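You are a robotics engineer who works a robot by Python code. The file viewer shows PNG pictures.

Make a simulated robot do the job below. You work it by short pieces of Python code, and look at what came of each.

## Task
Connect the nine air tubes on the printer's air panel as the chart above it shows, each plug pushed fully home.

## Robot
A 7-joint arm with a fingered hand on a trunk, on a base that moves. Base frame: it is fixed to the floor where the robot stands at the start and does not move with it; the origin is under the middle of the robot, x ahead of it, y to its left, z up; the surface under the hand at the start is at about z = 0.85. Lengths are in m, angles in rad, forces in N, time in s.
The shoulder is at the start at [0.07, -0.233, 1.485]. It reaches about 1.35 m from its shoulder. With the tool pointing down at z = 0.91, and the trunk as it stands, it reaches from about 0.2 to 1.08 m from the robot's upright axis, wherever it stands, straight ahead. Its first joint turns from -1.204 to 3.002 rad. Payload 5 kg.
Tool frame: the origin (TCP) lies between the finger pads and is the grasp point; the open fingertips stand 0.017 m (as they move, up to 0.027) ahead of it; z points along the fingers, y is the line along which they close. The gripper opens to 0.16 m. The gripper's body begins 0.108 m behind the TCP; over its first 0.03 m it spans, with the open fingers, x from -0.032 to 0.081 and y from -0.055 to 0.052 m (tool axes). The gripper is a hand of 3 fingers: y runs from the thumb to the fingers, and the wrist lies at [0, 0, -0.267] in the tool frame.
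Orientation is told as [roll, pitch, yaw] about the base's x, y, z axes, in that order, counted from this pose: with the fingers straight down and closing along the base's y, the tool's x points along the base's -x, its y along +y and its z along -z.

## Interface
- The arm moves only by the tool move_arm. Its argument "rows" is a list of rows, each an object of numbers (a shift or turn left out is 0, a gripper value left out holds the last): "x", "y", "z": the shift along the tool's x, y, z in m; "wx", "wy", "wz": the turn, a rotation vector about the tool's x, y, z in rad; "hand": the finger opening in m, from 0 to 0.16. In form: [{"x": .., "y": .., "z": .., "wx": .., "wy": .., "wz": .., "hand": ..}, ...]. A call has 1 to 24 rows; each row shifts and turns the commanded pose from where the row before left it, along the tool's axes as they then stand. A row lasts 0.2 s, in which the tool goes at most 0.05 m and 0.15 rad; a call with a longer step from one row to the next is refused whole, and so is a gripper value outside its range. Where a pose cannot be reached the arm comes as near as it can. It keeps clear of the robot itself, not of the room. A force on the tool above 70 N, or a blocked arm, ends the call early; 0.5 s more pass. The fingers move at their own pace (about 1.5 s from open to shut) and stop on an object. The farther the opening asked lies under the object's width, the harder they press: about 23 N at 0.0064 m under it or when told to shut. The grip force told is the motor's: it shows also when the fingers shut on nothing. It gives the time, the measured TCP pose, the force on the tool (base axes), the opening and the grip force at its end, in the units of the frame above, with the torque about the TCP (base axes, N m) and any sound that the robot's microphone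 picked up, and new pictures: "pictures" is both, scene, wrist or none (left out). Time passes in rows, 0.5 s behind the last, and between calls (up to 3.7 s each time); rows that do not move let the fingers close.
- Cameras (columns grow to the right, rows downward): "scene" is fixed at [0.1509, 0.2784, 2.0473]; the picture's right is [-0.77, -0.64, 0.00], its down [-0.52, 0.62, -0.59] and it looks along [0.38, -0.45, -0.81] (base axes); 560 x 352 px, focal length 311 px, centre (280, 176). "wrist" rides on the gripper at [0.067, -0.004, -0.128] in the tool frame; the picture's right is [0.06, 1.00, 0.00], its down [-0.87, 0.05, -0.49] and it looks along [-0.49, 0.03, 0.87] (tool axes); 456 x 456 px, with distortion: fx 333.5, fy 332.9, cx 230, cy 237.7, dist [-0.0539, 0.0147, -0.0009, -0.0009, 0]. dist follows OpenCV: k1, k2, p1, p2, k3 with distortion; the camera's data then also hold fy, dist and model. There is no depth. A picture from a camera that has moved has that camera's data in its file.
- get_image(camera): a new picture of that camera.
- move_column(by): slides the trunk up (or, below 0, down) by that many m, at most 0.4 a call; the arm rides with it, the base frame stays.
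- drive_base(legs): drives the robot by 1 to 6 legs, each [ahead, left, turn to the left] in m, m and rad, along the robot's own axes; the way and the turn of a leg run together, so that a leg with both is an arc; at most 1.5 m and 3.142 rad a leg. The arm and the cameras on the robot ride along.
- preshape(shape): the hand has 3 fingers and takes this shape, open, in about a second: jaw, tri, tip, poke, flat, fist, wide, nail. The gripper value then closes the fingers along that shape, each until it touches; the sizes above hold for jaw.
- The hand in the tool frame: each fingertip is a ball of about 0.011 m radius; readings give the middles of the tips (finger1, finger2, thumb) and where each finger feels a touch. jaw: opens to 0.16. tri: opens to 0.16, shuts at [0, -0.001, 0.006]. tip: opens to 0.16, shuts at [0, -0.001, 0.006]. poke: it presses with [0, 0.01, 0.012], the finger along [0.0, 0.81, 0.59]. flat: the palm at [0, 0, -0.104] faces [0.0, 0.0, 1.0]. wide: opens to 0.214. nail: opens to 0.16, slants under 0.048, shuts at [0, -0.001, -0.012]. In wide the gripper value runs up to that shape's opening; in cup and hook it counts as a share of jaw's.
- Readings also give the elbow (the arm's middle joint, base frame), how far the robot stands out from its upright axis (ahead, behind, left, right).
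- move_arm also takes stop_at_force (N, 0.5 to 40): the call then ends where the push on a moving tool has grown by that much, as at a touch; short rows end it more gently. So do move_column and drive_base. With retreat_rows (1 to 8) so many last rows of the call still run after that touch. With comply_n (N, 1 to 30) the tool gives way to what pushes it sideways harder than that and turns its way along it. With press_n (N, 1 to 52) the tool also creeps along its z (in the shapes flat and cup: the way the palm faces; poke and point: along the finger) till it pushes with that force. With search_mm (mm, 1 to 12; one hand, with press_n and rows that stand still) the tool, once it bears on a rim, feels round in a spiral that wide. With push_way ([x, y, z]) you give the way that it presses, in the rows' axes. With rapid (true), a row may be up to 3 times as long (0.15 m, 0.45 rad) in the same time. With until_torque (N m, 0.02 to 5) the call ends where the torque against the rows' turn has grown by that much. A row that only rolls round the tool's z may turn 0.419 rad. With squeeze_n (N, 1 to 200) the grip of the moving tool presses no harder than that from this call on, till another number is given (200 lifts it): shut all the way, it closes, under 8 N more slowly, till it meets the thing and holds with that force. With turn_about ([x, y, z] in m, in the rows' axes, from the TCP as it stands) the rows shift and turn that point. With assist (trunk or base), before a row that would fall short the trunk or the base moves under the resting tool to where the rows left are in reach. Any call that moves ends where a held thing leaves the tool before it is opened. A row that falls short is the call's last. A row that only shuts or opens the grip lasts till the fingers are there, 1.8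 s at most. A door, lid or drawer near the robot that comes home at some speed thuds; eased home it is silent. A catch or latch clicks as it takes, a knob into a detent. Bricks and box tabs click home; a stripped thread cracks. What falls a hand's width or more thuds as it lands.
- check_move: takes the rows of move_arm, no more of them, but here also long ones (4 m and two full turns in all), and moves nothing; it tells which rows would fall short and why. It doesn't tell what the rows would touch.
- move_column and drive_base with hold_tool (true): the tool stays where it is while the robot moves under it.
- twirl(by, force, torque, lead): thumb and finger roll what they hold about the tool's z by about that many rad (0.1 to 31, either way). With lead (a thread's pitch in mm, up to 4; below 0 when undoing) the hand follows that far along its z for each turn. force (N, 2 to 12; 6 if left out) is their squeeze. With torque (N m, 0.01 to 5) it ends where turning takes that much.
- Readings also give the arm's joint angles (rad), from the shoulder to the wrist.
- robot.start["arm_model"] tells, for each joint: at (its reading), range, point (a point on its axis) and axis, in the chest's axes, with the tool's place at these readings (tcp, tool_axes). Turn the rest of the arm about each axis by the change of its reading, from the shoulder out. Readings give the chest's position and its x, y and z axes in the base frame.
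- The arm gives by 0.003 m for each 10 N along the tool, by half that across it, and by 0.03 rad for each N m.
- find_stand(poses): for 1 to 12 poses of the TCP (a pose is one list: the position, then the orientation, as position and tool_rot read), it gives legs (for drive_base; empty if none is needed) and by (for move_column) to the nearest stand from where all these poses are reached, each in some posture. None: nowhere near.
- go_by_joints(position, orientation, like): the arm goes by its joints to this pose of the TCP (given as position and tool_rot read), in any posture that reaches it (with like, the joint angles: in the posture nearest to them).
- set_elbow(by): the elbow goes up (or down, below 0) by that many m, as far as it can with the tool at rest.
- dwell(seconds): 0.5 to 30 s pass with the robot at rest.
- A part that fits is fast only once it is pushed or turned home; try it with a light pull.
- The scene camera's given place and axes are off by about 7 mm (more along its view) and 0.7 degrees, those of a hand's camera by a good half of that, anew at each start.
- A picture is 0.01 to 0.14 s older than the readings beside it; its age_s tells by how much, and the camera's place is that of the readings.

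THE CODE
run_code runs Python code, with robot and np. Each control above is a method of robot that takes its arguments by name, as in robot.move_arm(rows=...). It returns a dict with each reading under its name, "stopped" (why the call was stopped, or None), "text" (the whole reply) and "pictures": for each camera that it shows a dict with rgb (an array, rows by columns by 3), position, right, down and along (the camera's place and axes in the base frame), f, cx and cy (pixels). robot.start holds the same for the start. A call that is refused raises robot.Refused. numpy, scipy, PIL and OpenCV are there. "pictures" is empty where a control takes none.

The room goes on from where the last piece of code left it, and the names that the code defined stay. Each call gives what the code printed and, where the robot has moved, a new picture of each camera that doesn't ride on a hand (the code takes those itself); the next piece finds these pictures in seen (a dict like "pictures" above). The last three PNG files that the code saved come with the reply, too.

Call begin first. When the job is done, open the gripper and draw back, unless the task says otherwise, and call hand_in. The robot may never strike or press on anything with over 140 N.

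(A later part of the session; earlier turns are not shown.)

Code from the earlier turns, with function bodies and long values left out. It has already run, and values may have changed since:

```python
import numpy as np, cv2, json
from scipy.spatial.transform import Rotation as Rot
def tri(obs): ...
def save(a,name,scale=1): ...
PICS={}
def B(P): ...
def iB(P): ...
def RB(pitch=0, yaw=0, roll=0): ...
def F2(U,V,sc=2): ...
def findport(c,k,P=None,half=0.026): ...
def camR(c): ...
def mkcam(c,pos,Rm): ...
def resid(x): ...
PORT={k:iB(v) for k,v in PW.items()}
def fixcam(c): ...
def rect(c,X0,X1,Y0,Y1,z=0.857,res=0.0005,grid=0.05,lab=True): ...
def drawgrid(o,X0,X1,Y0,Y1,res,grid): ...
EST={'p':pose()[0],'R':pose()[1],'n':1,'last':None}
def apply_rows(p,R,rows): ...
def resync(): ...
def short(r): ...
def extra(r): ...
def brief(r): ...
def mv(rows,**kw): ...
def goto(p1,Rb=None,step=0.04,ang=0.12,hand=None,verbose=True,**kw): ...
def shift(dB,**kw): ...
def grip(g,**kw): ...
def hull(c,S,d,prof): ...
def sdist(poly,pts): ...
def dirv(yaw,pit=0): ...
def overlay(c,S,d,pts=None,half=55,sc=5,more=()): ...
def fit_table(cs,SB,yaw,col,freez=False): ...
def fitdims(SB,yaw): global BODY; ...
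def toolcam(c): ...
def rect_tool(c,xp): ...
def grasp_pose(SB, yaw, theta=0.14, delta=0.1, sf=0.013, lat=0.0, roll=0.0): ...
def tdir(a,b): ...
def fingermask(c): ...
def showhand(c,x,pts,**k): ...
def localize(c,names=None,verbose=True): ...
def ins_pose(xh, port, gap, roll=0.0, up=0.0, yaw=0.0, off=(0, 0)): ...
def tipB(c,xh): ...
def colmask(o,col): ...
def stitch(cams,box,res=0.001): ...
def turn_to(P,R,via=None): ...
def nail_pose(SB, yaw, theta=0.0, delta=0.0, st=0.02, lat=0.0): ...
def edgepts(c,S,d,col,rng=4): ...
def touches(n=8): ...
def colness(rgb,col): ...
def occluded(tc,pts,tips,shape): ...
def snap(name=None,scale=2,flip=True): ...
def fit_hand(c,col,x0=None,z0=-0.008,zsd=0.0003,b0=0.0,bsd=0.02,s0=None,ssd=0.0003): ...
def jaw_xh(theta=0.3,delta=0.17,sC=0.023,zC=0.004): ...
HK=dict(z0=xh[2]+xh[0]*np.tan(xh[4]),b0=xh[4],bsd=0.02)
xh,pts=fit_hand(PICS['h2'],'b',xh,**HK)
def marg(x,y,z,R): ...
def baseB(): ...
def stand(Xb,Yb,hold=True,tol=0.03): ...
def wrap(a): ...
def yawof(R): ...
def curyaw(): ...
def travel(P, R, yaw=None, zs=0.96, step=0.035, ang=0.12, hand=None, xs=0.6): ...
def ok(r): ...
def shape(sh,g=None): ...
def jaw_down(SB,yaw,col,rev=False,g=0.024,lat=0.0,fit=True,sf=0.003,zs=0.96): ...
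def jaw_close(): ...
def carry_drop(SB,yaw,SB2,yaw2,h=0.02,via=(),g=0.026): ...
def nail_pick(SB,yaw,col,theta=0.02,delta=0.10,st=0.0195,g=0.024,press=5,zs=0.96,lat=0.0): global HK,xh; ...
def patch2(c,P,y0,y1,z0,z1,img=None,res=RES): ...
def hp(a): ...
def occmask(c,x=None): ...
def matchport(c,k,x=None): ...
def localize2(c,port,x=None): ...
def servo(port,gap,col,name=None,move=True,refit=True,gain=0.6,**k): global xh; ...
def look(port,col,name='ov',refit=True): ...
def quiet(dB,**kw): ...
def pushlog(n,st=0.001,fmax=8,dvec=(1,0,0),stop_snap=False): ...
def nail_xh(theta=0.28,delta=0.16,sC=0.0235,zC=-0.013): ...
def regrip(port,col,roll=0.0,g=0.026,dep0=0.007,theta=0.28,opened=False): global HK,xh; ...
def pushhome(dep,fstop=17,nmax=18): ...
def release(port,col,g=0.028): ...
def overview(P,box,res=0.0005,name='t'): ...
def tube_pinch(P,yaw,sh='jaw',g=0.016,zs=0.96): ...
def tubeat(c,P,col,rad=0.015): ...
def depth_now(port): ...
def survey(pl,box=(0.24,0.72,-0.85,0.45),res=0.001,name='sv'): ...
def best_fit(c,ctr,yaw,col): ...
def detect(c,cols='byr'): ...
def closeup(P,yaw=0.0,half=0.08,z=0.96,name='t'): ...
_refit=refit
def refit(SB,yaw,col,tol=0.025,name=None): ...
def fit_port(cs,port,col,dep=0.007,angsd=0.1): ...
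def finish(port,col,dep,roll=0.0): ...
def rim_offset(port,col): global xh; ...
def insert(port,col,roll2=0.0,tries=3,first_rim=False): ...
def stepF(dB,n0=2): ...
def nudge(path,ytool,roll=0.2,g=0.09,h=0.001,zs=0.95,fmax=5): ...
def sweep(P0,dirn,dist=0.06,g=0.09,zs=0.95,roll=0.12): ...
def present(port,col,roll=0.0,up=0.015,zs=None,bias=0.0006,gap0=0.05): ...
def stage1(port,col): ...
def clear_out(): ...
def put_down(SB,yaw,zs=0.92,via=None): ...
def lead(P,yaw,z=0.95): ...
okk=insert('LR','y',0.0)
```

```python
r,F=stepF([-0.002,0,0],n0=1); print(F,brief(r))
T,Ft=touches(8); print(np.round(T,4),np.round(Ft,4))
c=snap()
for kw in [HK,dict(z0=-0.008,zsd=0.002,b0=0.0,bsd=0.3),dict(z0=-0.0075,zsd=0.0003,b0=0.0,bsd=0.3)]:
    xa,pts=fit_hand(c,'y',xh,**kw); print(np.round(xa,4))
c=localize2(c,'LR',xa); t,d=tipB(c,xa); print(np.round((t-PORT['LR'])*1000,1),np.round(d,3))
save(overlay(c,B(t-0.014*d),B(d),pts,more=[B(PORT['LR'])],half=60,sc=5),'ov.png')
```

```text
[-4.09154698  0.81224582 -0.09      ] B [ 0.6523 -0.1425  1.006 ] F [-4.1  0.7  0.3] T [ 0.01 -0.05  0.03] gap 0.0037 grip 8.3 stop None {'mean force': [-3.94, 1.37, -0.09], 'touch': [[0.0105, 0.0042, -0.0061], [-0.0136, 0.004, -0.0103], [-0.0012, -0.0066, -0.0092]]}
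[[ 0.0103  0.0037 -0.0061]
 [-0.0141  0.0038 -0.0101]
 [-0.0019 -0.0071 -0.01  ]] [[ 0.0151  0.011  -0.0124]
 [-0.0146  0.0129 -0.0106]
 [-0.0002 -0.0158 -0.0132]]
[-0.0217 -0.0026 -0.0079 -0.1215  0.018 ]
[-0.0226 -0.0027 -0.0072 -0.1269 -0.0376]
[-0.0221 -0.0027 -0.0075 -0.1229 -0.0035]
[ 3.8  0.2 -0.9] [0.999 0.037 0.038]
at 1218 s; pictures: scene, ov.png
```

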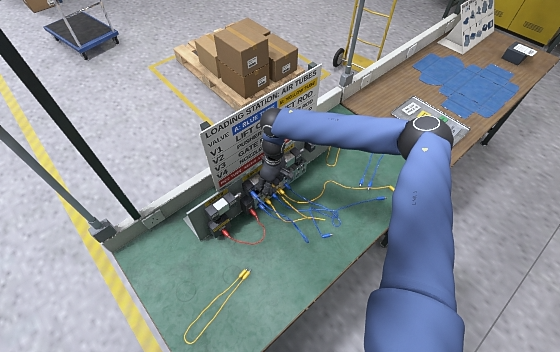

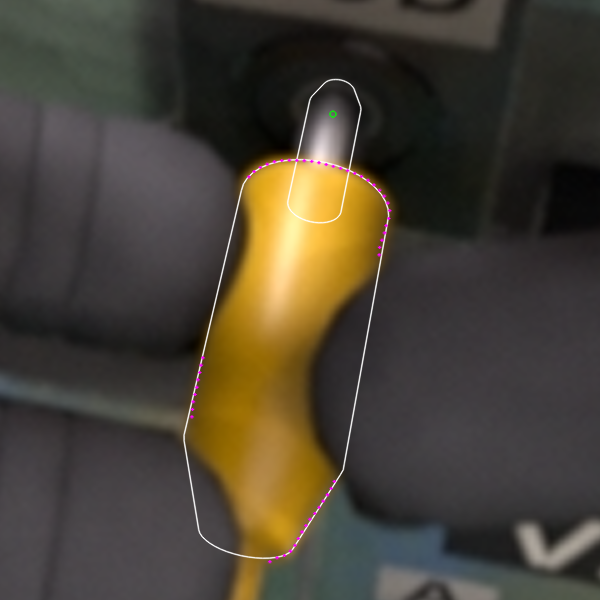

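```python
P,res=tri([(fixcam(PICS[n]),F2(U,V)) for n,U,V in [('a1',300,185),('a2',526,191),('chart',787,524)]]); print('chart',np.round(iB(P),3),res)
def rot_about_tip(a,axis=(0,1,0)):
    tip=EST['p']+EST['R']@(xh[:3]+0.012*tdir(xh[3],xh[4])); Q=Rot.from_rotvec(B(axis)*a).as_matrix()
    return goto(tip+Q@(EST['p']-tip),Q@EST['R'],step=0.001,ang=0.015,stop_at_force=4)
if iB(P)[0]>0.745:
    r=rot_about_tip(0.08)
    T,Ft=touches(5); print(np.round(T,4))
    dep=stage1('LR','y')
```

```text
chart [ 0.729 -0.426  1.104] [array([-0.3,  0.1]), array([ 0.8, -0.5]), array([-0.4,  0.2])]
at 1218 s; pictures: none, as the robot has not moved
```

```python
for i in range(4):
    r,F=stepF([0,0,0.001],n0=1); print(np.round(iB(r['position']),4),np.round(F,1),np.round(iB(r['wrist_torque']),2),r['finger_gap'],np.round(np.array(r['touch'],float)[:,2],4))
    if abs(F[2])>3: break
T,Ft=touches(5); print(np.round(T,4))
c=localize2(snap(),'LR',xh); xx,S,d,ov=fit_port([c],'LR','y',dep=0.004,angsd=0.1); print(np.round(xx,4)); save(ov[0],'ov.png')
```

```text
[ 0.6532 -0.1423  1.0072] [-1.3  0.8 -0.6] [-0.02 -0.01  0.  ] 0.0033 [-0.0041 -0.0103 -0.0092]
[ 0.652  -0.1431  1.0091] [-2.8  0.4 -1.4] [-0.03 -0.02  0.  ] 0.0032 [-0.0057 -0.0087 -0.0092]
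[ 0.652  -0.1435  1.0095] [-2.4  0.6 -1.8] [-0.01  0.01  0.02] 0.0032 [-0.0046 -0.0087 -0.0097]
[ 0.6529 -0.1424  1.0108] [-2.9  0.7 -2.1] [0.01 0.02 0.06] 0.0031 [-0.0048 -0.0074 -0.008 ]
[[ 0.0103  0.0039 -0.0049]
 [-0.014   0.0036 -0.0081]
 [-0.0019 -0.0059 -0.0083]]
[ 0.0045  0.0184  0.0487 -0.0001 -0.    ]
at 1223 s; pictures: scene, ov.png
```

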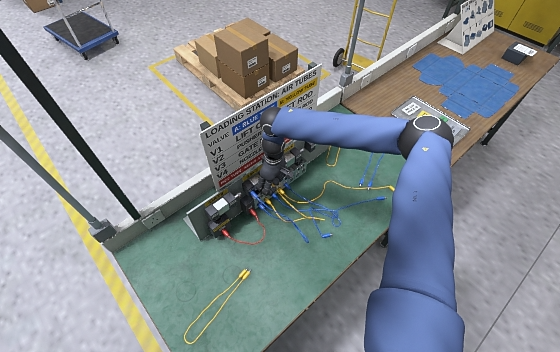

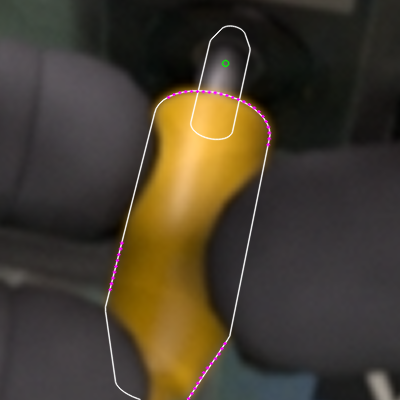

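```python
for i in range(4):
    r,F=stepF([0.001,0,-0.0004 if F[2]<-1 else 0],n0=1); print(np.round(iB(r['position']),4),np.round(F,1),r['finger_gap'],r['stopped'])
    if np.linalg.norm(F)>7 or r['stopped'] or iB(r['position'])[0]>0.656: break
c=localize2(snap(),'LR',xh); xx,S,d,ov=fit_port([c],'LR','y',dep=0.006,angsd=0.05); print(np.round(xx,4)); save(ov[0],'ov.png')
if xx[0]>0.0055: print(finish('LR','y',xx[0],0.0))
```

```text
[ 0.6529 -0.1422  1.0104] [-3.5  0.3 -1.5] 0.0033 None
[ 0.6539 -0.1423  1.009 ] [-4.6  0.6 -0.9] 0.0033 None
[ 0.6551 -0.1423  1.0088] [-4.2  0.9 -0.4] 0.0033 None
[ 0.6556 -0.1424  1.0092] [-4.8  0.6 -0.6] 0.0033 None
[ 0.007   0.0221  0.0224 -0.0001 -0.    ]
sits 1 0.93 [ 0.0072  0.0098  0.0526 -0.0001  0.    ]
regrip B [ 0.6587 -0.1391  1.004 ] F [ 0.5 -1.7 -0.1] T [ 0.03  0.   -0.05] gap 0.0031 grip 23.5 stop None {'mean force': [-0.05, -0.66, 0.37], 'touch': [[0.0109, 0.0023, -0.0138], [-0.0143, 0.0021, -0.0117], [-0.0005, -0.0097, -0.0131]]}
push 2.4 5.2 6.7 6.9 7.2 9.1 12.3 14.0 11.8 11.8*snap 11.9 16.6 19.0 | moved 7.1 mm [-19.   -0.1   0.1] [-0.01 -0.22  0.04] [[0.0125, 0.0011, -0.0137], [-0.0183, 0.0024, -0.0072], [-0.0013, -0.0099, -0.0132]]
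LR depth 1 [ 0.0137 -0.0142  0.0025  0.      0.    ]
True
at 1251 s; pictures: scene, ov.png, ov2.png
```

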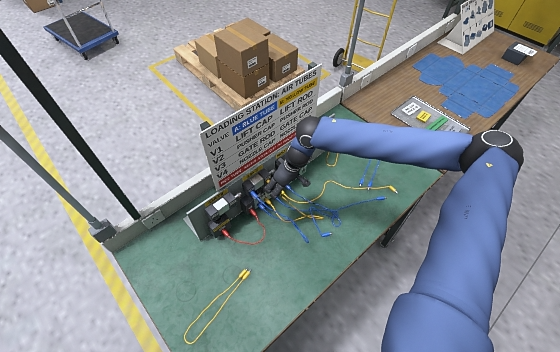

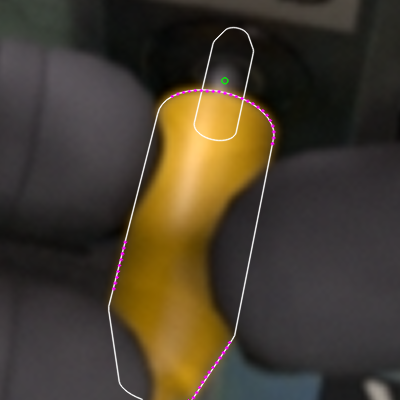

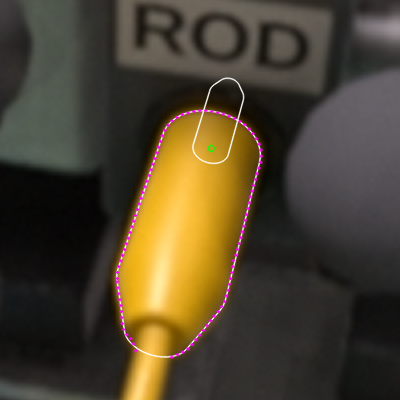

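```python
clear_out(); ok(goto(B([0.45,0.1,1.08]),verbose=False)); stand(-0.08,0.62)
shape('jaw',0.09)
c=closeup((0.49,0.14),-1.45,half=0.07)
```

```text
base [-0.082  0.618] tool [0.455 0.101 1.083] None [] [1.665, 1.388, -1.934, 2.126, -1.33, -0.129, 0.73]
at 1266 s; pictures: scene, t.png
```

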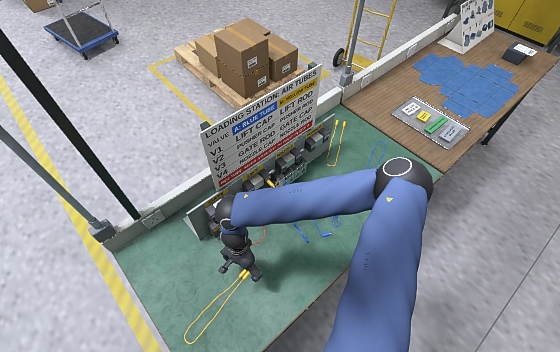

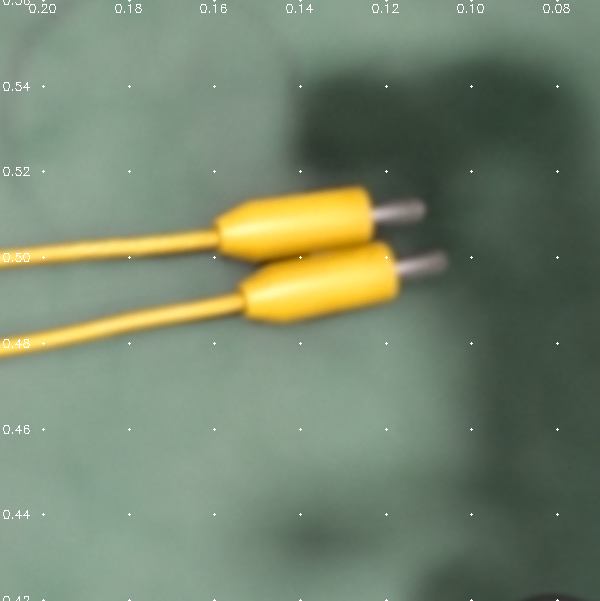

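```python
sweep((0.4998,0.137),-3.0,0.065)
c=closeup((0.47,0.13),-1.45,half=0.08); ds=detect(c,'y'); print(ds)
```

```text
tip heights [0.0133, 0.0131, 0.0123, 0.0111, 0.0112, 0.0098, 0.0098]
[]
at 1294 s; pictures: scene, t.png
```

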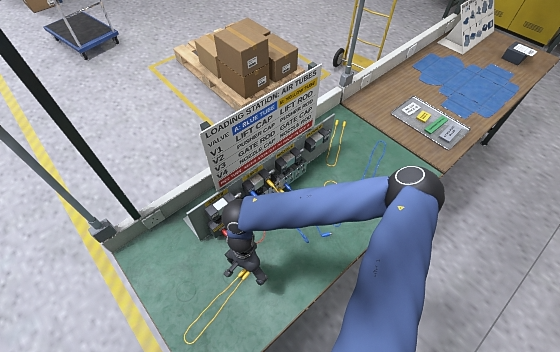

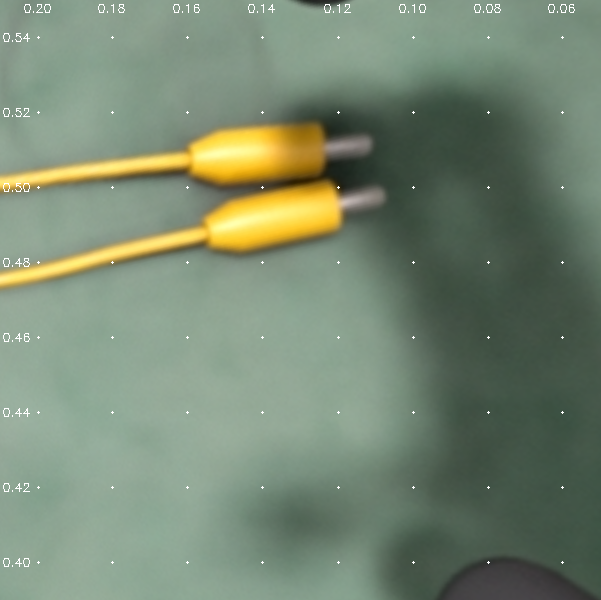

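```python
nudge([(0.4965,0.170),(0.490,0.153),(0.475,0.142),(0.425,0.135)],ytool=-1.45,roll=0.12)
c=closeup((0.47,0.13),-1.45,half=0.08); ds=detect(c,'y'); print(ds)
```

```text
touch height -0.0002 [None, None, [0.0007, -0.0646, 0.0161]] [0.  0.3 0.1]
[('y', array([0.5572, 0.1264]), -1.507, 0.26), ('y', array([0.4154, 0.0904]), -1.549, 0.19)]
at 1310 s; pictures: scene, t.png
```

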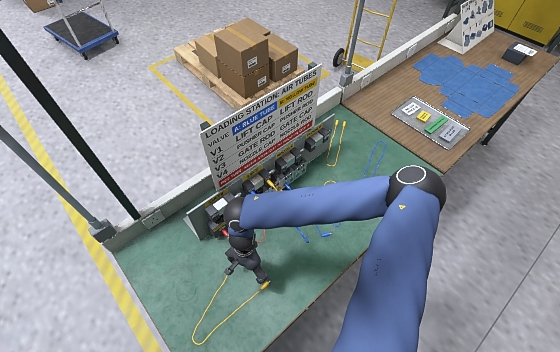

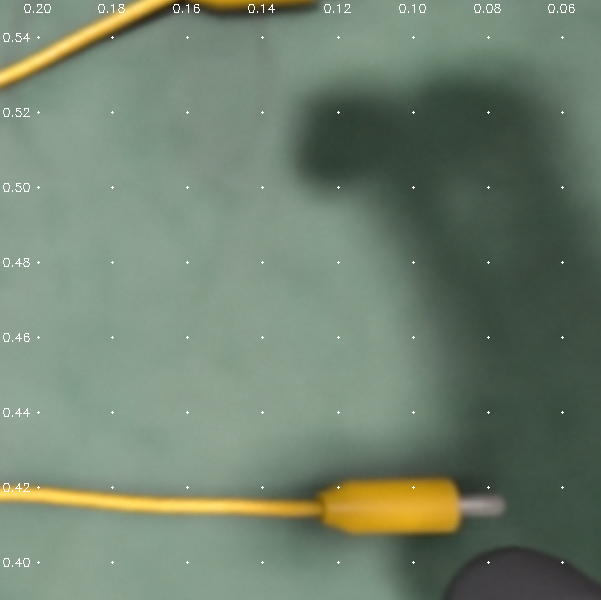

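```python
nail_pick((0.5572,0.1264),-1.507,'y',st=0.020)
K=present('GC','y',roll=0.0,zs=1.0,up=0.0)
okk=insert('GC','y',0.0); print(okk)
```

```text
plug [ 0.5575  0.1272  0.8565 -1.5014] err 0.17 n 92
plug [ 0.5568  0.1266  0.8565 -1.509 ] err 0.24 n 113
down B [0.5575 0.1491 0.8478] F [-0.9  0.8  5.5] T [ 0.07 -0.07 -0.05] gap 0.0239 grip 0.1 stop None {'mean force': [-0.19, 0.42, 3.39], 'touch': [[0.0203, 0.0166, -0.0021], None, [0.0002, -0.0239, -0.0014]]}
shut B [0.5569 0.1479 0.8478] F [ 0.1 -1.   4.6] T [0.02 0.02 0.01] gap 0.009 grip 5.4 stop None {'mean force': [0.15, -0.18, 4.86], 'touch': [[0.014, 0.0103, -0.0055], [-0.0135, 0.0064, -0.0071], [-0.0016, -0.0095, -0.0092]]}
on bench [-0.0214 -0.0028 -0.0085 -0.1445  0.0243]
lift B [0.557  0.1479 0.8628] F [ 0.  -0.1 -0.7] T [0.01 0.01 0.  ] gap 0.0072 grip 3.1 stop None {'touch': [[0.0115, 0.0055, -0.0092], [-0.0139, 0.0038, -0.0095], [-0.0017, -0.0079, -0.0102]]}
lifted [-0.0215 -0.0028 -0.0072 -0.1494  0.0227]
at standoff F [ 0.3 -0.2 -0.6] [1.602, 1.148, -1.957, 1.806, -1.203, -0.086, 0.497]
n 1 0.95 xh [-0.0215 -0.0029 -0.0072 -0.1426  0.0289] tip-port mm [-50.2   0.7   0.5] dir [ 1.     0.014 -0.008] gap 0.006
n 1 0.94 xh [-0.0215 -0.003  -0.0071 -0.1468  0.0274] tip-port mm [-16.3   0.5  -0. ] dir [ 1.    -0.002 -0.003] gap 0.0053
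n 1 0.9 xh [-0.0215 -0.0032 -0.0074 -0.1538  0.0248] tip-port mm [-5.9 -0.5  1.7] dir [ 1.    -0.009  0.005] gap 0.0058
n 1 0.9 xh [-0.0215 -0.0032 -0.0073 -0.1532  0.0251] tip-port mm [-3.6 -0.1  0.4] dir [ 1.     0.001 -0.002] gap 0.0058
stage1 0.4:-0.0 0.5:0.2 -0.7:1.1 2.6:0.6 1.8:1.7 2.4:2.5 4.3:2.8 4.9:3.5 6.1:3.0 6.4:2.8 6.7:3.9 9.5:6.7 | F [-6.7 -0.3  0.2] T [ 0.02 -0.07 -0.01] 0.0052 None
in by [0.0074 0.0073 0.0143 0.0001 0.    ] 0.95
sits 1 0.95 [ 0.0078 -0.0059  0.0574  0.0002  0.0002]
regrip B [0.6589 0.1129 1.0016] F [-0.4  1.   0.6] T [-0.01 -0.    0.04] gap 0.0014 grip 16.6 stop None {'mean force': [-0.33, 0.32, 0.27], 'touch': [[0.0107, 0.0015, -0.0154], [-0.014, 0.0022, -0.0109], [-0.0013, -0.0095, -0.0129]]}
push 2.7 3.2 5.9 7.6 9.1 9.8 11.7 9.6 9.6*snap 10.6 13.1 14.5 17.6 | moved 6.7 mm [-17.6   0.3  -0.2] [ 0.03 -0.22  0.08] [[0.0108, 0.0008, -0.0167], [-0.0163, 0.0022, -0.0078], [-0.0012, -0.0101, -0.0141]]
GC depth 1 [ 0.0144 -0.0117 -0.0207  0.0003  0.    ]
True
at 1368 s; pictures: scene, i1.png, ov.png, ov2.png
```

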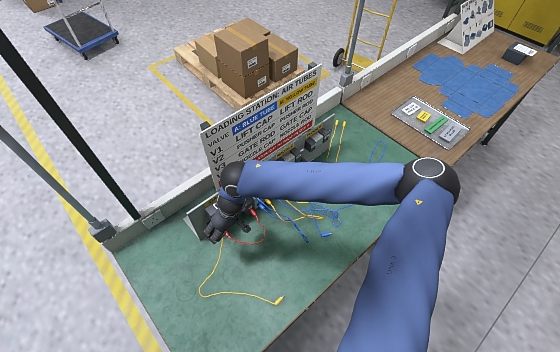

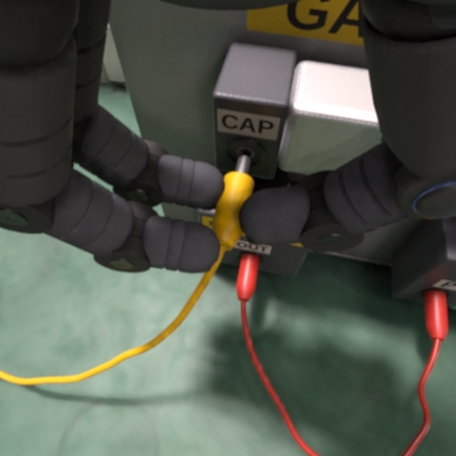

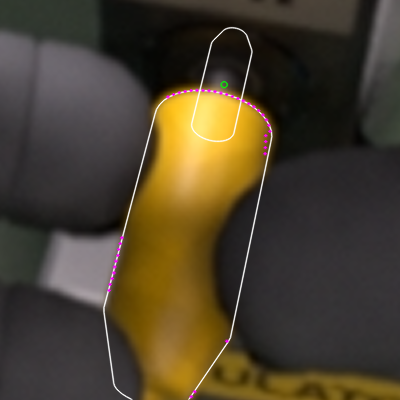

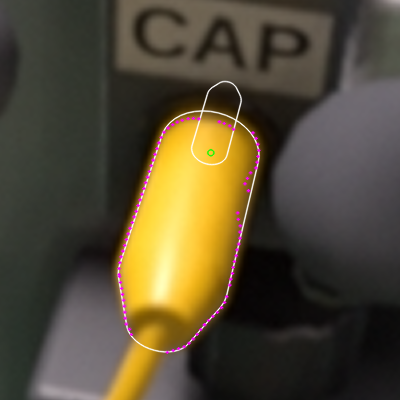

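```python
clear_out()
cams=survey([(0.36,0.05,1.04),(0.38,-0.2,1.06)],box=(0.25,0.72,-0.45,0.35),res=0.0009)
```

```text
b [0.4003, -0.23] -2.043 0.23
y [0.5098, -0.2222] 0.751 0.44
r [0.6865, -0.0245] -2.84 0.73
at 1377 s; pictures: scene, sv.png
```

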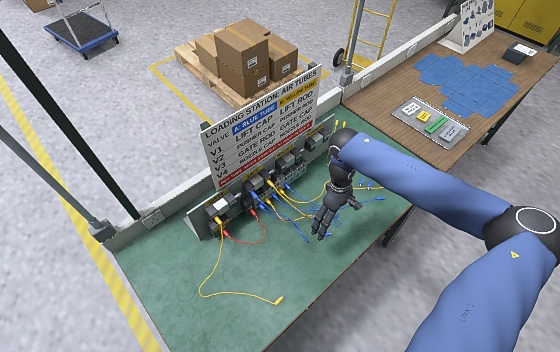

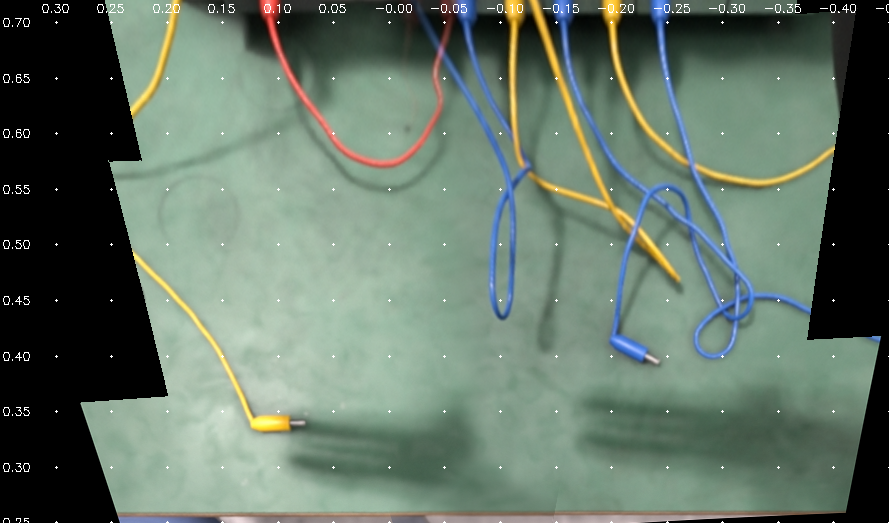

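```python
_refit0=_refit
ok(goto(B([0.38,0.05,1.06]),verbose=False))
SB,yaw=jaw_down((0.339,0.090),-1.55,'y',rev=1); r=jaw_close()
carry_drop(SB,yaw,(0.37,0.0),-2.2)
c=closeup((0.39,0.02),0.0,half=0.1); ds=detect(c,'y'); print(ds)
```

```text
plug [ 0.3388  0.0894  0.8565 -1.5458] err 0.45 n 80
plug [ 0.3399  0.0885  0.8565 -1.5421] err 0.18 n 100
down B [0.3377 0.1062 0.8684] F [-0.2 -0.1  3.6] T [0.04 0.01 0.02] gap 0.0251 grip 0.1 stop None {'mean force': [-0.12, 0.01, 2.62], 'touch': [None, [-0.0165, 0.0212, 0.0188], [-0.0012, -0.0268, 0.0187]]}
held B [0.3368 0.1062 0.8763] F [-0.4  0.   0.3] T [ 0.03  0.01 -0.01] gap 0.0077 grip 5.4 stop None {'touch': [[0.0151, 0.0049, 0.0103], [-0.0138, 0.0056, 0.0094], [0.001, -0.0072, 0.0103]]}
B [0.3714 0.027  0.888 ] F [ 0.2 -0.1  0.2] T [-0.02 -0.01  0.01] gap 0.0002 grip 5.1 stop stopped in row 7: the held thing left the tool; the commanded pose is now the measured one {'stopped in row 7': 'the held thing left the tool; the commanded pose is now the measured one'}
Traceback (most recent call last):
  File "code105", line 5, in <module>
    carry_drop(SB,yaw,(0.37,0.0),-2.2)
    ~~~~~~~~~~^^^^^^^^^^^^^^^^^^^^^^^^
  File "code54", line 27, in carry_drop
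    p=B([S_[0],S_[1],p0[2]+h-0.008])+Rz(y_-yaw)@(p0-S0); ok(goto(p,Rz(y_-yaw)@Ra,step=0.02,ang=0.1,verbose=False))
                                                         ~~^^^^^^^^^^^^^^^^^^^^^^^^^^^^^^^^^^^^^^^^^^^^^^^^^^^^^^^
  File "code54", line 3, in ok
    if r['stopped'] or short(r): raise RuntimeError('stop: %s %s'%(r['stopped'],short(r)))
                                 ^^^^^^^^^^^^^^^^^^^^^^^^^^^^^^^^^^^^^^^^^^^^^^^^^^^^^^^^^
RuntimeError: stop: stopped in row 7: the held thing left the tool; the commanded pose is now the measured one []
at 1398 s; pictures: scene
```

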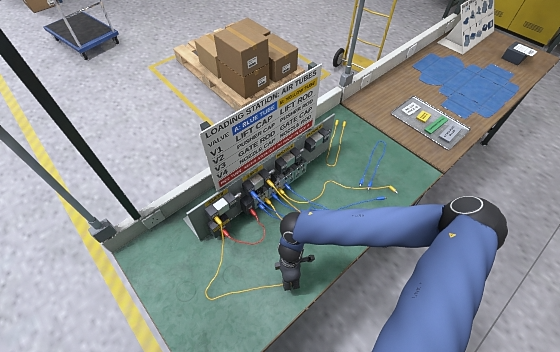

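```python
shift([0,0,0.07],verbose=False); grip(0.09)
c=closeup((0.37,0.03),0.0,half=0.1); ds=detect(c,'y'); print(ds)
```

```text
[('y', array([0.7123, 0.2113]), 3.128, 0.49), ('y', array([0.3561, 0.0245]), -2.083, 0.28)]
at 1403 s; pictures: scene, t.png
```

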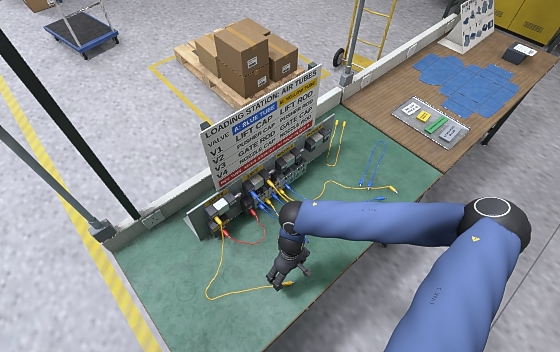

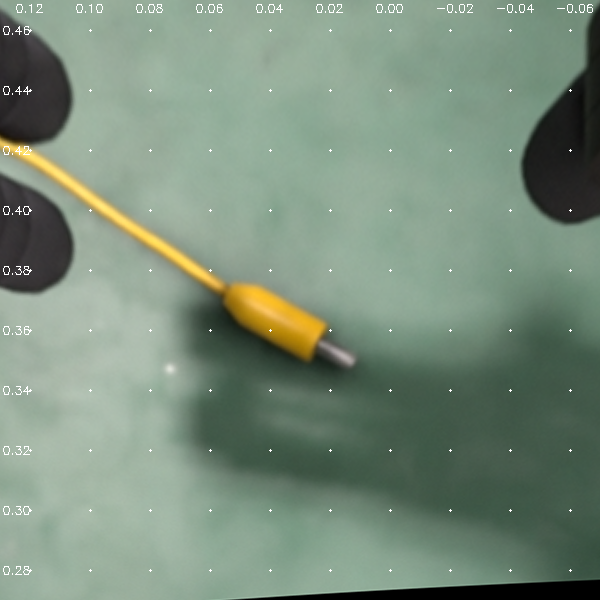

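```python
nail_pick((0.3561,0.0245),-2.083,'y',st=0.020)
lead((0.42,0.0),-1.0,z=1.08)
lead((0.45,-0.15),-0.6,z=1.10)
stand(-0.08,0.3)
lead((0.46,-0.31),-0.2,z=1.08)
lead((0.52,-0.33),0.1,z=0.96)
stand(-0.08,0.18)
T,Ft=touches(4); print(np.round(T,4))
K=present('V3B','y',roll=0.42,zs=0.93)
```

```text
plug [ 0.3564  0.0229  0.8565 -2.0821] err 0.18 n 91
plug [ 0.3567  0.0228  0.8565 -2.0845] err 0.16 n 113
down B [0.368  0.0412 0.8487] F [-0.5  1.1  7.7] T [ 0.09 -0.06  0.01] gap 0.0242 grip 0.1 stop None {'mean force': [-0.17, 0.3, 3.02], 'touch': [[0.0206, 0.0164, -0.0021], [-0.0089, 0.0159, -0.001], [0.0009, -0.0238, -0.0014]]}
shut B [0.368  0.0412 0.8489] F [-0.  -0.5  3.5] T [ 0.01 -0.03  0.  ] gap 0.0068 grip 4.8 stop None {'mean force': [0.51, -0.38, 5.04], 'touch': [[0.0128, 0.0095, -0.0045], [-0.014, 0.0063, -0.0082], [-0.0021, -0.0083, -0.0093]]}
on bench [-0.0209 -0.0031 -0.0085 -0.1672  0.0244]
lift B [0.3694 0.0432 0.8635] F [-0.3 -0.   0.3] T [ 0.   -0.01  0.04] gap 0.0062 grip 5.1 stop None {'touch': [[0.0112, 0.0044, -0.0088], [-0.013, 0.0042, -0.0086], [-0.001, -0.0081, -0.0092]]}
lifted [-0.021  -0.0031 -0.0077 -0.167   0.0255]
lead [0.42  0.    1.078] [-0.2  0.1 -0.6] 0.0061 5.1 True
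lead [ 0.449 -0.149  1.099] [ 0.6  0.8 -0.4] 0.0061 4.9 True
base [-0.08   0.303] tool [ 0.453 -0.145  1.099] None [] [1.34, 1.311, -1.508, 2.222, -1.484, -0.148, 1.517]
lead [ 0.461 -0.311  1.082] [-0.5  0.2  0. ] 0.0061 5.0 True
lead [ 0.519 -0.33   0.96 ] [ 0.3  0.1 -0.2] 0.0061 4.7 True
base [-0.08  0.18] tool [ 0.52  -0.329  0.959] None [] [1.232, 1.248, -1.637, 1.902, -1.237, -0.232, 0.531]
[[ 0.0111  0.005  -0.0078]
 [-0.014   0.0038 -0.0088]
 [-0.0008 -0.0072 -0.0092]]
at standoff F [-0.6  0.3 -0.1] [1.117, 1.176, -1.611, 1.618, -0.906, 0.176, 0.251]
n 2 0.94 xh [-0.021  -0.0033 -0.0076 -0.1761  0.0259] tip-port mm [-49.   -3.2  -0.7] dir [ 1.    -0.012  0.011] gap 0.0055
n 2 0.96 xh [-0.021  -0.0037 -0.0075 -0.1954  0.0237] tip-port mm [-16.1  -1.1   0.2] dir [ 1.   -0.02  0.01] gap 0.0049
n 2 0.96 xh [-0.021  -0.0036 -0.0078 -0.1846  0.0242] tip-port mm [-5.9 -0.3  0.4] dir [1.    0.006 0.019] gap 0.0057
at 1452 s; pictures: scene, ov.png, i1.png
```

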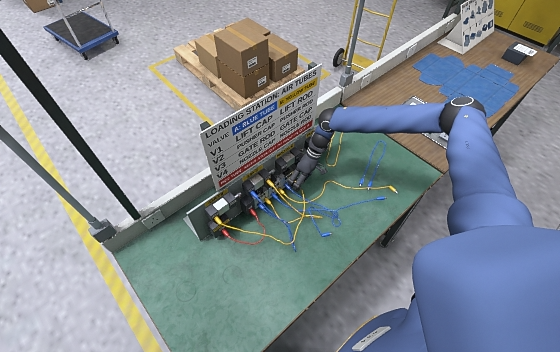

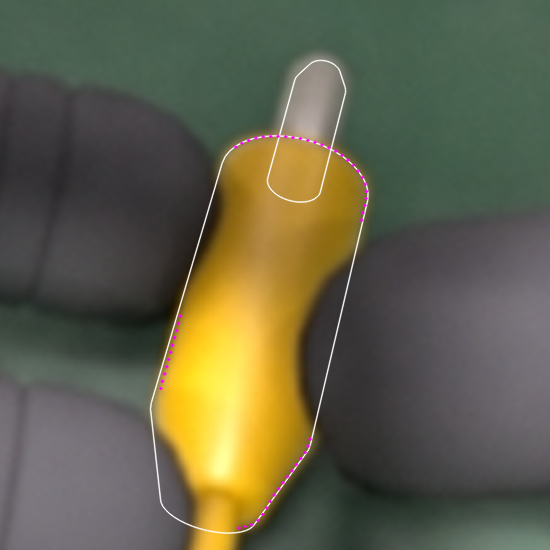

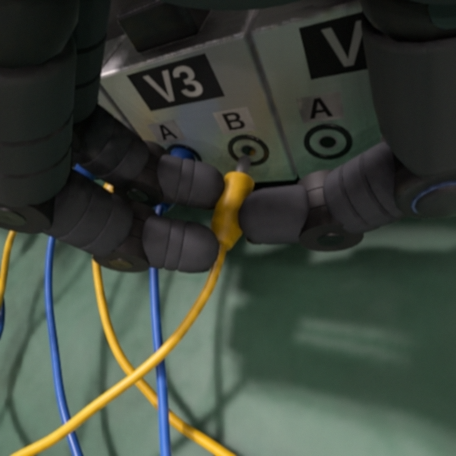

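```python
okk=insert('V3B','y',0.52); print(okk)
if okk:
    clear_out()
    cams=survey([(0.37,-0.3,1.06),(0.40,-0.55,1.02),(0.54,-0.5,1.03)],box=(0.25,0.75,-0.85,-0.05),res=0.0009)
```

```text
stage1 -1.4:0.2 -1.6:0.3 -0.3:-0.3 0.8:0.6 1.0:0.0 2.8:1.8 3.0:2.2 4.7:3.6 5.1:4.4 5.3:3.0 7.4:3.1 7.6:3.5 | F [-3.5 -0.1 -0.1] T [ 0.02 -0.09 -0.06] 0.0058 None
in by [ 0.007   0.0121  0.0162 -0.     -0.0001] 0.95
sits 2 0.95 [ 0.0071  0.0008  0.0377 -0.      0.    ]
regrip B [ 0.6568 -0.2667  0.8908] F [-0.7 -0.2  1. ] T [-0.02 -0.    0.  ] gap 0.0029 grip 22.4 stop None {'mean force': [-0.5, 0.1, 0.61], 'touch': [[0.0101, 0.0007, -0.0151], [-0.0144, 0.0023, -0.0111], [-0.0009, -0.0109, -0.0121]]}
push 0.0 2.4 5.2 6.1 7.9 9.1 11.1 12.4 13.3 15.0 10.4*snap 10.0 11.9 15.0 17.5 | moved 8.8 mm [-17.5   0.6   1.6] [ 0.01 -0.15 -0.19] [[0.0112, 0.0012, -0.0144], [-0.0143, 0.0018, -0.0086], [-0.0002, -0.0098, -0.0132]]
V3B depth 1 [ 0.0146 -0.0215 -0.0006  0.0002  0.0002]
True
b [0.4401, -0.3005] 1.936 0.6
b [0.3975, -0.225] -2.059 0.52
b [0.3571, -0.5404] -2.18 0.12
y [0.5471, -0.1512] -1.532 0.87
y [0.4988, -0.2291] 0.935 0.37
b [0.4748, -0.5183] 1.989 0.14
b [0.4383, -0.5356] 1.963 0.52
y [0.7062, -0.562] -0.973 0.0
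y [0.3457, -0.6081] 3.084 0.31
at 1496 s; pictures: scene, ov.png, ov2.png, sv.png
```

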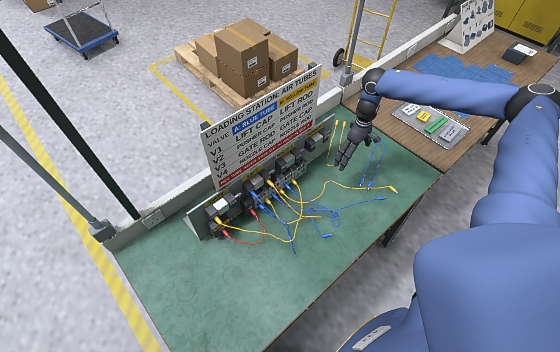

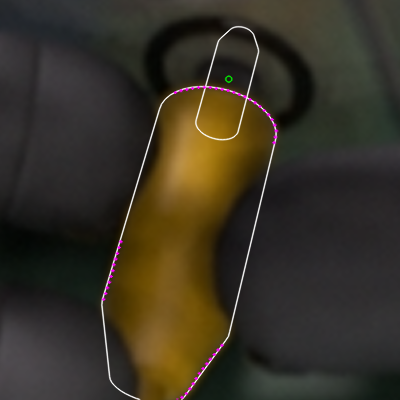

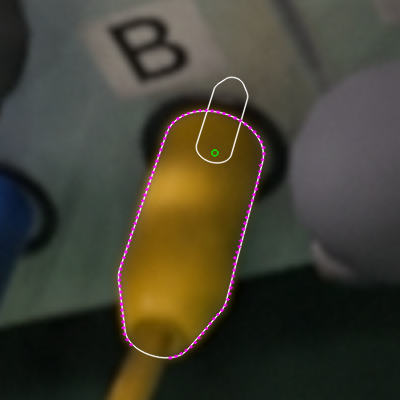

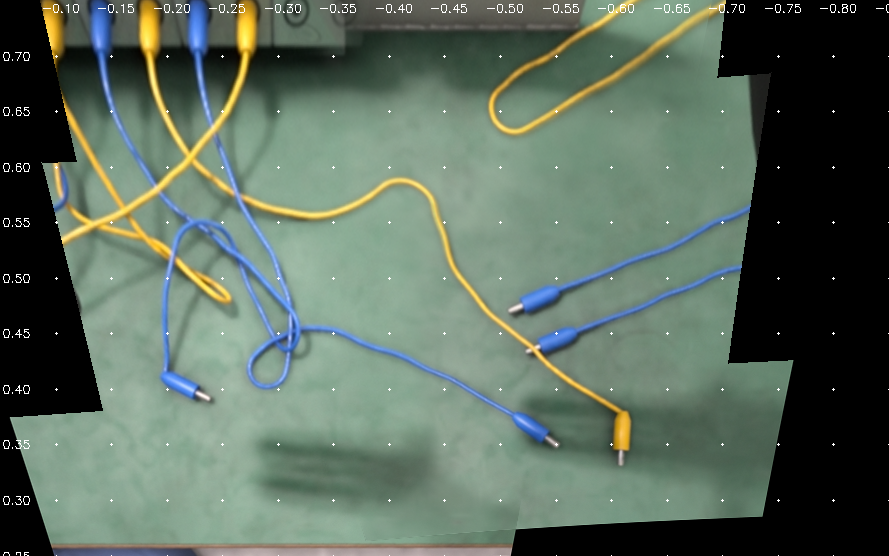

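```python
ok(goto(B([0.48,-0.52,1.02]),verbose=False)); stand(-0.08,0.05)
sweep((0.4635,-0.543),0.40,0.055,roll=0.25)
c=closeup((0.50,-0.54),0.0,half=0.11); ds=detect(c,'b'); print(ds)
```

```text
base [-0.079  0.05 ] tool [ 0.48  -0.519  1.022] None [] [1.215, 1.4, -1.511, 1.974, -1.325, -0.175, 0.567]
tip heights [0.0016]
[('b', array([ 0.5316, -0.5032]), 1.673, 0.25), ('b', array([ 0.4389, -0.5347]), 1.969, 0.16)]
at 1522 s; pictures: scene, t.png
```

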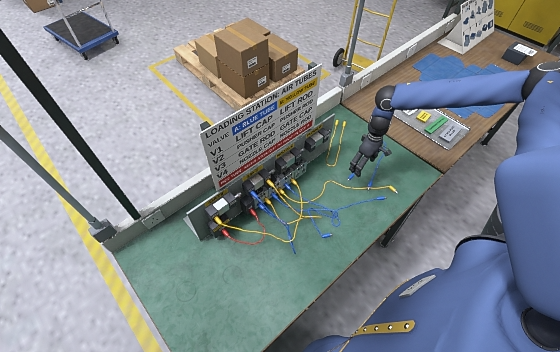

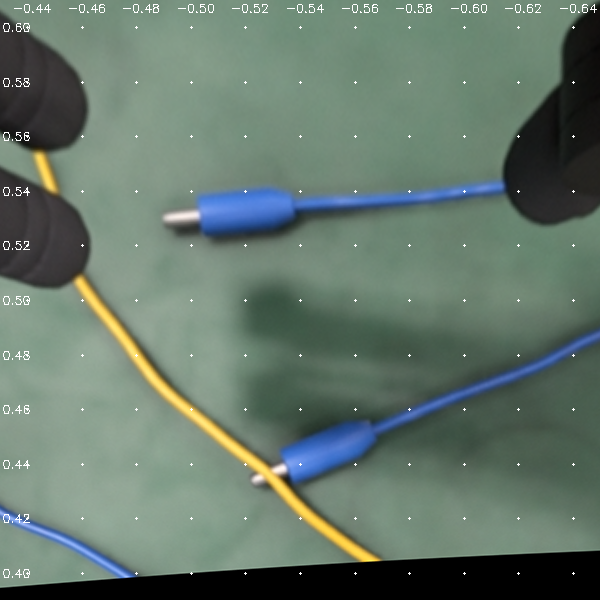

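```python
nail_pick((0.5316,-0.5032),1.673,'b',st=0.020)
lead((0.54,-0.40),1.0,z=0.94)
K=present('V4A','b',roll=0.42,zs=0.93)
okk=insert('V4A','b',0.52); print(okk)
```

```text
plug [ 0.5308 -0.5042  0.8565  1.6775] err 0.2 n 90
plug [ 0.5296 -0.5034  0.8565  1.6764] err 0.21 n 109
down B [ 0.5312 -0.5258  0.8471] F [-0.4  0.6  5.1] T [-0.07 -0.04  0.03] gap 0.0239 grip 0.1 stop None {'mean force': [-0.01, 0.15, 3.53], 'touch': [[0.019, 0.0175, -0.002], None, [-0.0005, -0.0226, -0.0018]]}
shut B [ 0.5307 -0.5258  0.8468] F [-0.5 -0.1  4.4] T [-0.03  0.04  0.02] gap 0.0079 grip 5.5 stop None {'mean force': [-0.41, -0.25, 5.0], 'touch': [[0.0135, 0.0103, -0.0051], [-0.0141, 0.0059, -0.0067], [-0.0011, -0.0087, -0.0088]]}
on bench [-0.0219 -0.0037 -0.0083 -0.1571  0.0298]
lift B [ 0.5291 -0.5261  0.8633] F [ 0.5 -0.1  0. ] T [-0.02  0.05  0.01] gap 0.0069 grip 5.0 stop None {'touch': [[0.0103, 0.005, -0.0104], [-0.0142, 0.0037, -0.0101], [-0.0021, -0.0067, -0.0107]]}
lifted [-0.022  -0.0036 -0.0077 -0.1705  0.0254]
lead [ 0.541 -0.399  0.94 ] [0.3 0.  0.4] 0.0062 3.2 True
at standoff F [ 0.1  0.3 -0.8] [1.171, 1.108, -1.686, 1.728, -0.857, 0.082, 0.401]
n 2 0.97 xh [-0.0219 -0.0037 -0.0073 -0.1756  0.0222] tip-port mm [-49.3  -1.6   1.5] dir [ 1.    -0.01   0.017] gap 0.0061
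n 2 0.97 xh [-0.0219 -0.0036 -0.0074 -0.1711  0.0224] tip-port mm [-15.3  -0.3   0. ] dir [1.    0.003 0.017] gap 0.0059
n 2 0.95 xh [-0.022  -0.0038 -0.0073 -0.176   0.0242] tip-port mm [-6.1 -0.2  0.3] dir [ 1.    -0.001  0.013] gap 0.0058
stage1 -1.5:0.1 -0.4:0.3 -0.0:0.2 0.7:0.3 1.6:-0.0 3.3:0.4 3.2:1.6 5.6:2.2 5.4:3.6 6.1:3.1 6.4:3.1 6.8:3.9 7.9:5.4 | F [-5.4  0.3  0.4] T [-0.03 -0.03  0.01] 0.0046 None
in by [ 0.008   0.0068  0.0145 -0.     -0.0001] 0.94
sits 2 0.95 [0.0082 0.0044 0.0097 0.0001 0.0001]
regrip B [ 0.6587 -0.3048  0.89  ] F [-0.2 -0.8 -0.4] T [ 0.   -0.02  0.03] gap 0.0027 grip 16.2 stop None {'mean force': [-0.22, -0.28, 0.09], 'touch': [[0.0105, 0.0019, -0.0139], [-0.0142, 0.0023, -0.011], [-0.0023, -0.0088, -0.0137]]}
push 4.0 3.9 6.9 7.4 9.8 11.6 9.3 8.7*snap 9.4 10.7 12.2 14.5 18.5 | moved 8.0 mm [-18.5   0.7   0.2] [-0.03 -0.26 -0.14] [[0.0106, 0.0032, -0.0147], [-0.0136, 0.003, -0.0105], [-0.0023, -0.0094, -0.0131]]
V4A depth 1 [ 0.0149 -0.001  -0.0174  0.0003  0.0001]
True
at 1586 s; pictures: scene, i1.png, ov.png, ov2.png
```

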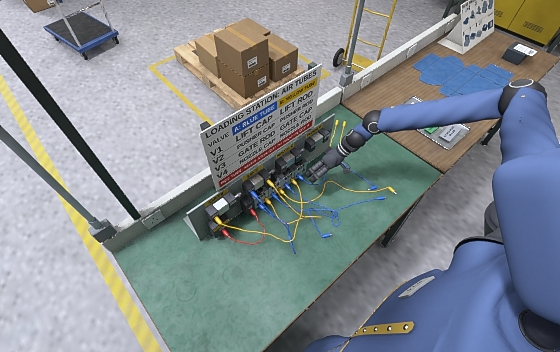

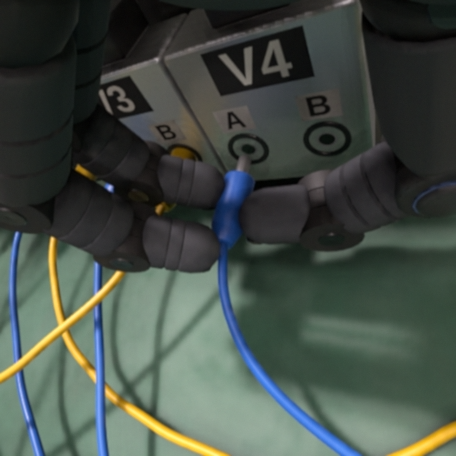

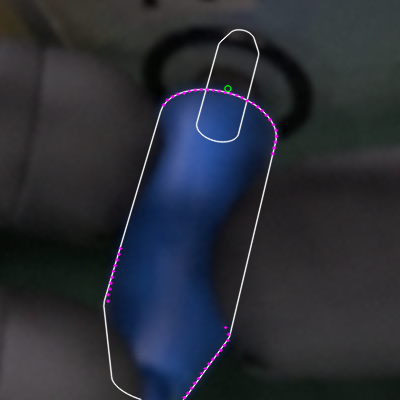

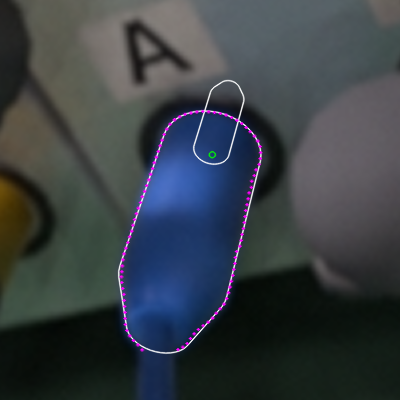

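```python
clear_out(); ok(goto(B([0.55,-0.68,1.06]),verbose=False)); stand(-0.03,-0.28)
shape('jaw',0.16)
ok(goto(B([0.74,-0.73,1.0]),RB(0),verbose=False)); c=snap('g1',scale=1.3); save(rect(c,0.62,0.95,-0.92,-0.5,z=0.854,res=0.0006),'t.png')
xx=[best_fit(c,ctr,-1.05,'y') for ctr in [(0.822,-0.737),(0.787,-0.757)]]; print(xx)
```

```text
base [-0.032 -0.281] tool [ 0.551 -0.68   1.059] None [] [1.44, 1.166, -1.688, 2.128, -1.396, -0.176, 0.958]
[(np.float64(0.19726818839508958), array([ 8.27220310e-01, -7.45311321e-01,  8.56499472e-01, -1.01185802e+00,
       -1.99519316e-05, -2.35470131e-01])), (np.float64(0.14364626983872442), array([ 7.93158055e-01, -7.66798134e-01,  8.56499659e-01, -1.00589013e+00,
       -2.42221448e-05, -1.67666652e-01]))]
at 1603 s; pictures: scene, g1.png, t.png
```

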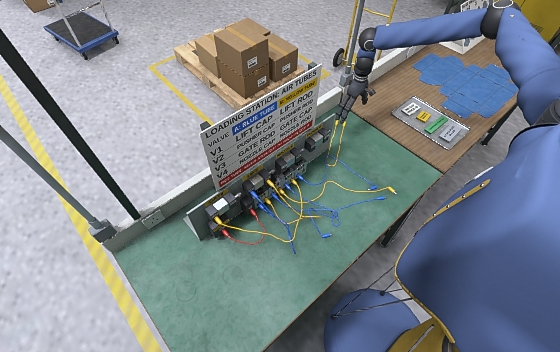

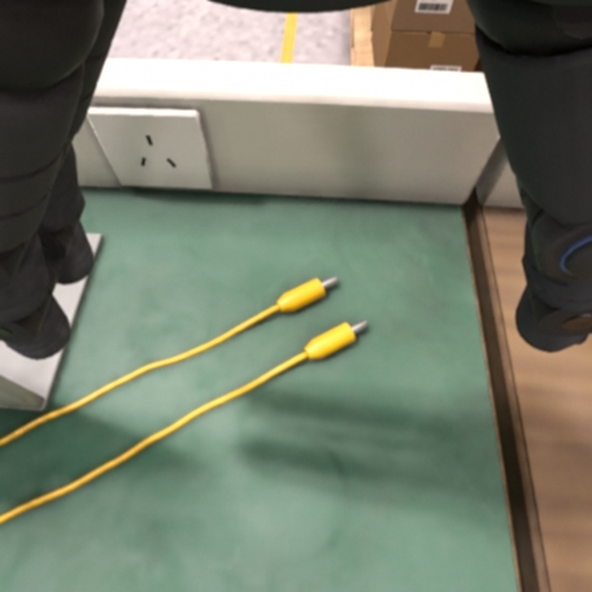

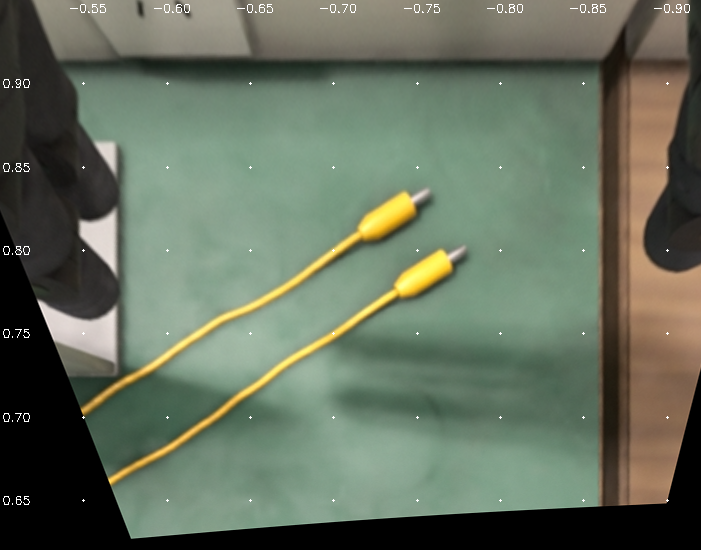

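```python
sweep((0.802,-0.743),-2.58,0.06,g=0.04,roll=0.35,zs=0.97)
ok(goto(B([0.76,-0.75,0.96]),RB(0,-0.6),verbose=False)); grip(0.12); c=snap(); save(rect(c,0.66,0.90,-0.88,-0.62,z=0.8565,res=0.0005,grid=0.02),'t.png')
print(best_fit(c,(0.822,-0.735),-1.01,'y'))
```

```text
tip heights [0.0012]
(np.float64(0.18261432552419063), array([ 8.28176537e-01, -7.45413467e-01,  8.56499564e-01, -1.01448089e+00,
       -2.50371268e-05, -3.21730786e-01]))
at 1625 s; pictures: scene, t.png
```

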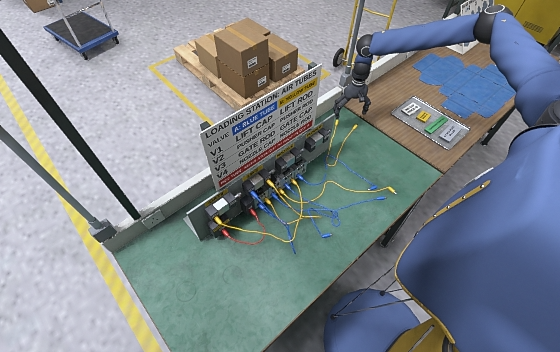

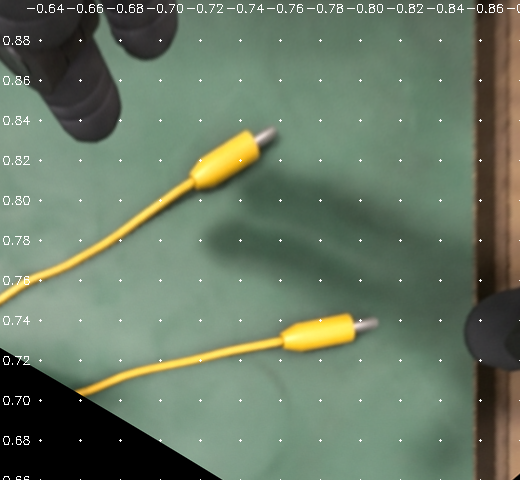

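```python
nail_pick((0.828,-0.7454),-1.014,'y',st=0.020,zs=0.97)
lead((0.59,-0.72),-0.3,z=0.97); lead((0.55,-0.5),0.1,z=0.97)
stand(-0.08,0.05)
T,Ft=touches(4); print(np.round(T,4))
K=present('V4B','y',roll=0.42,zs=0.94)
```

```text
plug [ 0.8278 -0.7452  0.8565 -1.0121] err 0.11 n 91
plug [ 0.8282 -0.7462  0.8565 -1.0078] err 0.31 n 110
down B [ 0.8187 -0.7281  0.8487] F [-0.6  2.1  5.5] T [0.05 0.06 0.04] gap 0.0238 grip 0.1 stop None {'mean force': [0.33, 1.14, 4.58], 'touch': [[0.02, 0.0171, -0.0025], None, [0.0009, -0.0238, -0.0013]]}
shut B [ 0.8175 -0.7288  0.8477] F [0.3 0.6 4.7] T [-0.03  0.03  0.03] gap 0.0099 grip 5.4 stop None {'mean force': [0.23, 0.46, 4.57], 'touch': [[0.0141, 0.0108, -0.0057], [-0.0135, 0.0073, -0.0087], [-0.0008, -0.0109, -0.0071]]}
on bench [-0.0199 -0.0022 -0.0085 -0.1353  0.0255]
lift B [ 0.8173 -0.7282  0.8634] F [ 0.7  0.6 -0.7] T [0.02 0.   0.01] gap 0.0081 grip 4.5 stop None {'touch': [[0.0133, 0.0053, -0.0094], [-0.0138, 0.0036, -0.01], [-0.0014, -0.0084, -0.0098]]}
lifted [-0.02   -0.0025 -0.0074 -0.1417  0.0246]
lead [ 0.589 -0.719  0.967] [ 0.3  0.5 -0.6] 0.008 5.1 True
lead [ 0.55  -0.499  0.97 ] [-1.3 -0.1 -0.4] 0.008 5.1 True
base [-0.081  0.047] tool [ 0.553 -0.499  0.97 ] None [] [1.531, 1.236, -1.962, 1.817, -1.155, -0.122, 0.476]
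[[ 0.0123  0.0051 -0.0078]
 [-0.014   0.0039 -0.0101]
 [-0.0019 -0.0068 -0.0092]]
at standoff F [0.4 0.6 0.5] [1.304, 1.121, -1.888, 1.677, -0.771, 0.169, 0.401]
n 1 0.97 xh [-0.02   -0.003  -0.0079 -0.1623  0.0186] tip-port mm [-49.3  -3.4  -0.1] dir [ 1.    -0.018  0.014] gap 0.0078
n 1 0.96 xh [-0.02   -0.0028 -0.008  -0.1567  0.0157] tip-port mm [-17.2   1.   -0.2] dir [1.    0.004 0.022] gap 0.0065
n 1 0.94 xh [-0.02   -0.0028 -0.0073 -0.1547  0.0218] tip-port mm [-6.2 -0.6  0.1] dir [1.    0.001 0.009] gap 0.0064
n 1 0.95 xh [-0.02   -0.0027 -0.0073 -0.1533  0.0216] tip-port mm [-3.9 -0.4  0.5] dir [1.    0.001 0.01 ] gap 0.0064
at 1665 s; pictures: scene, ov.png, i1.png
```

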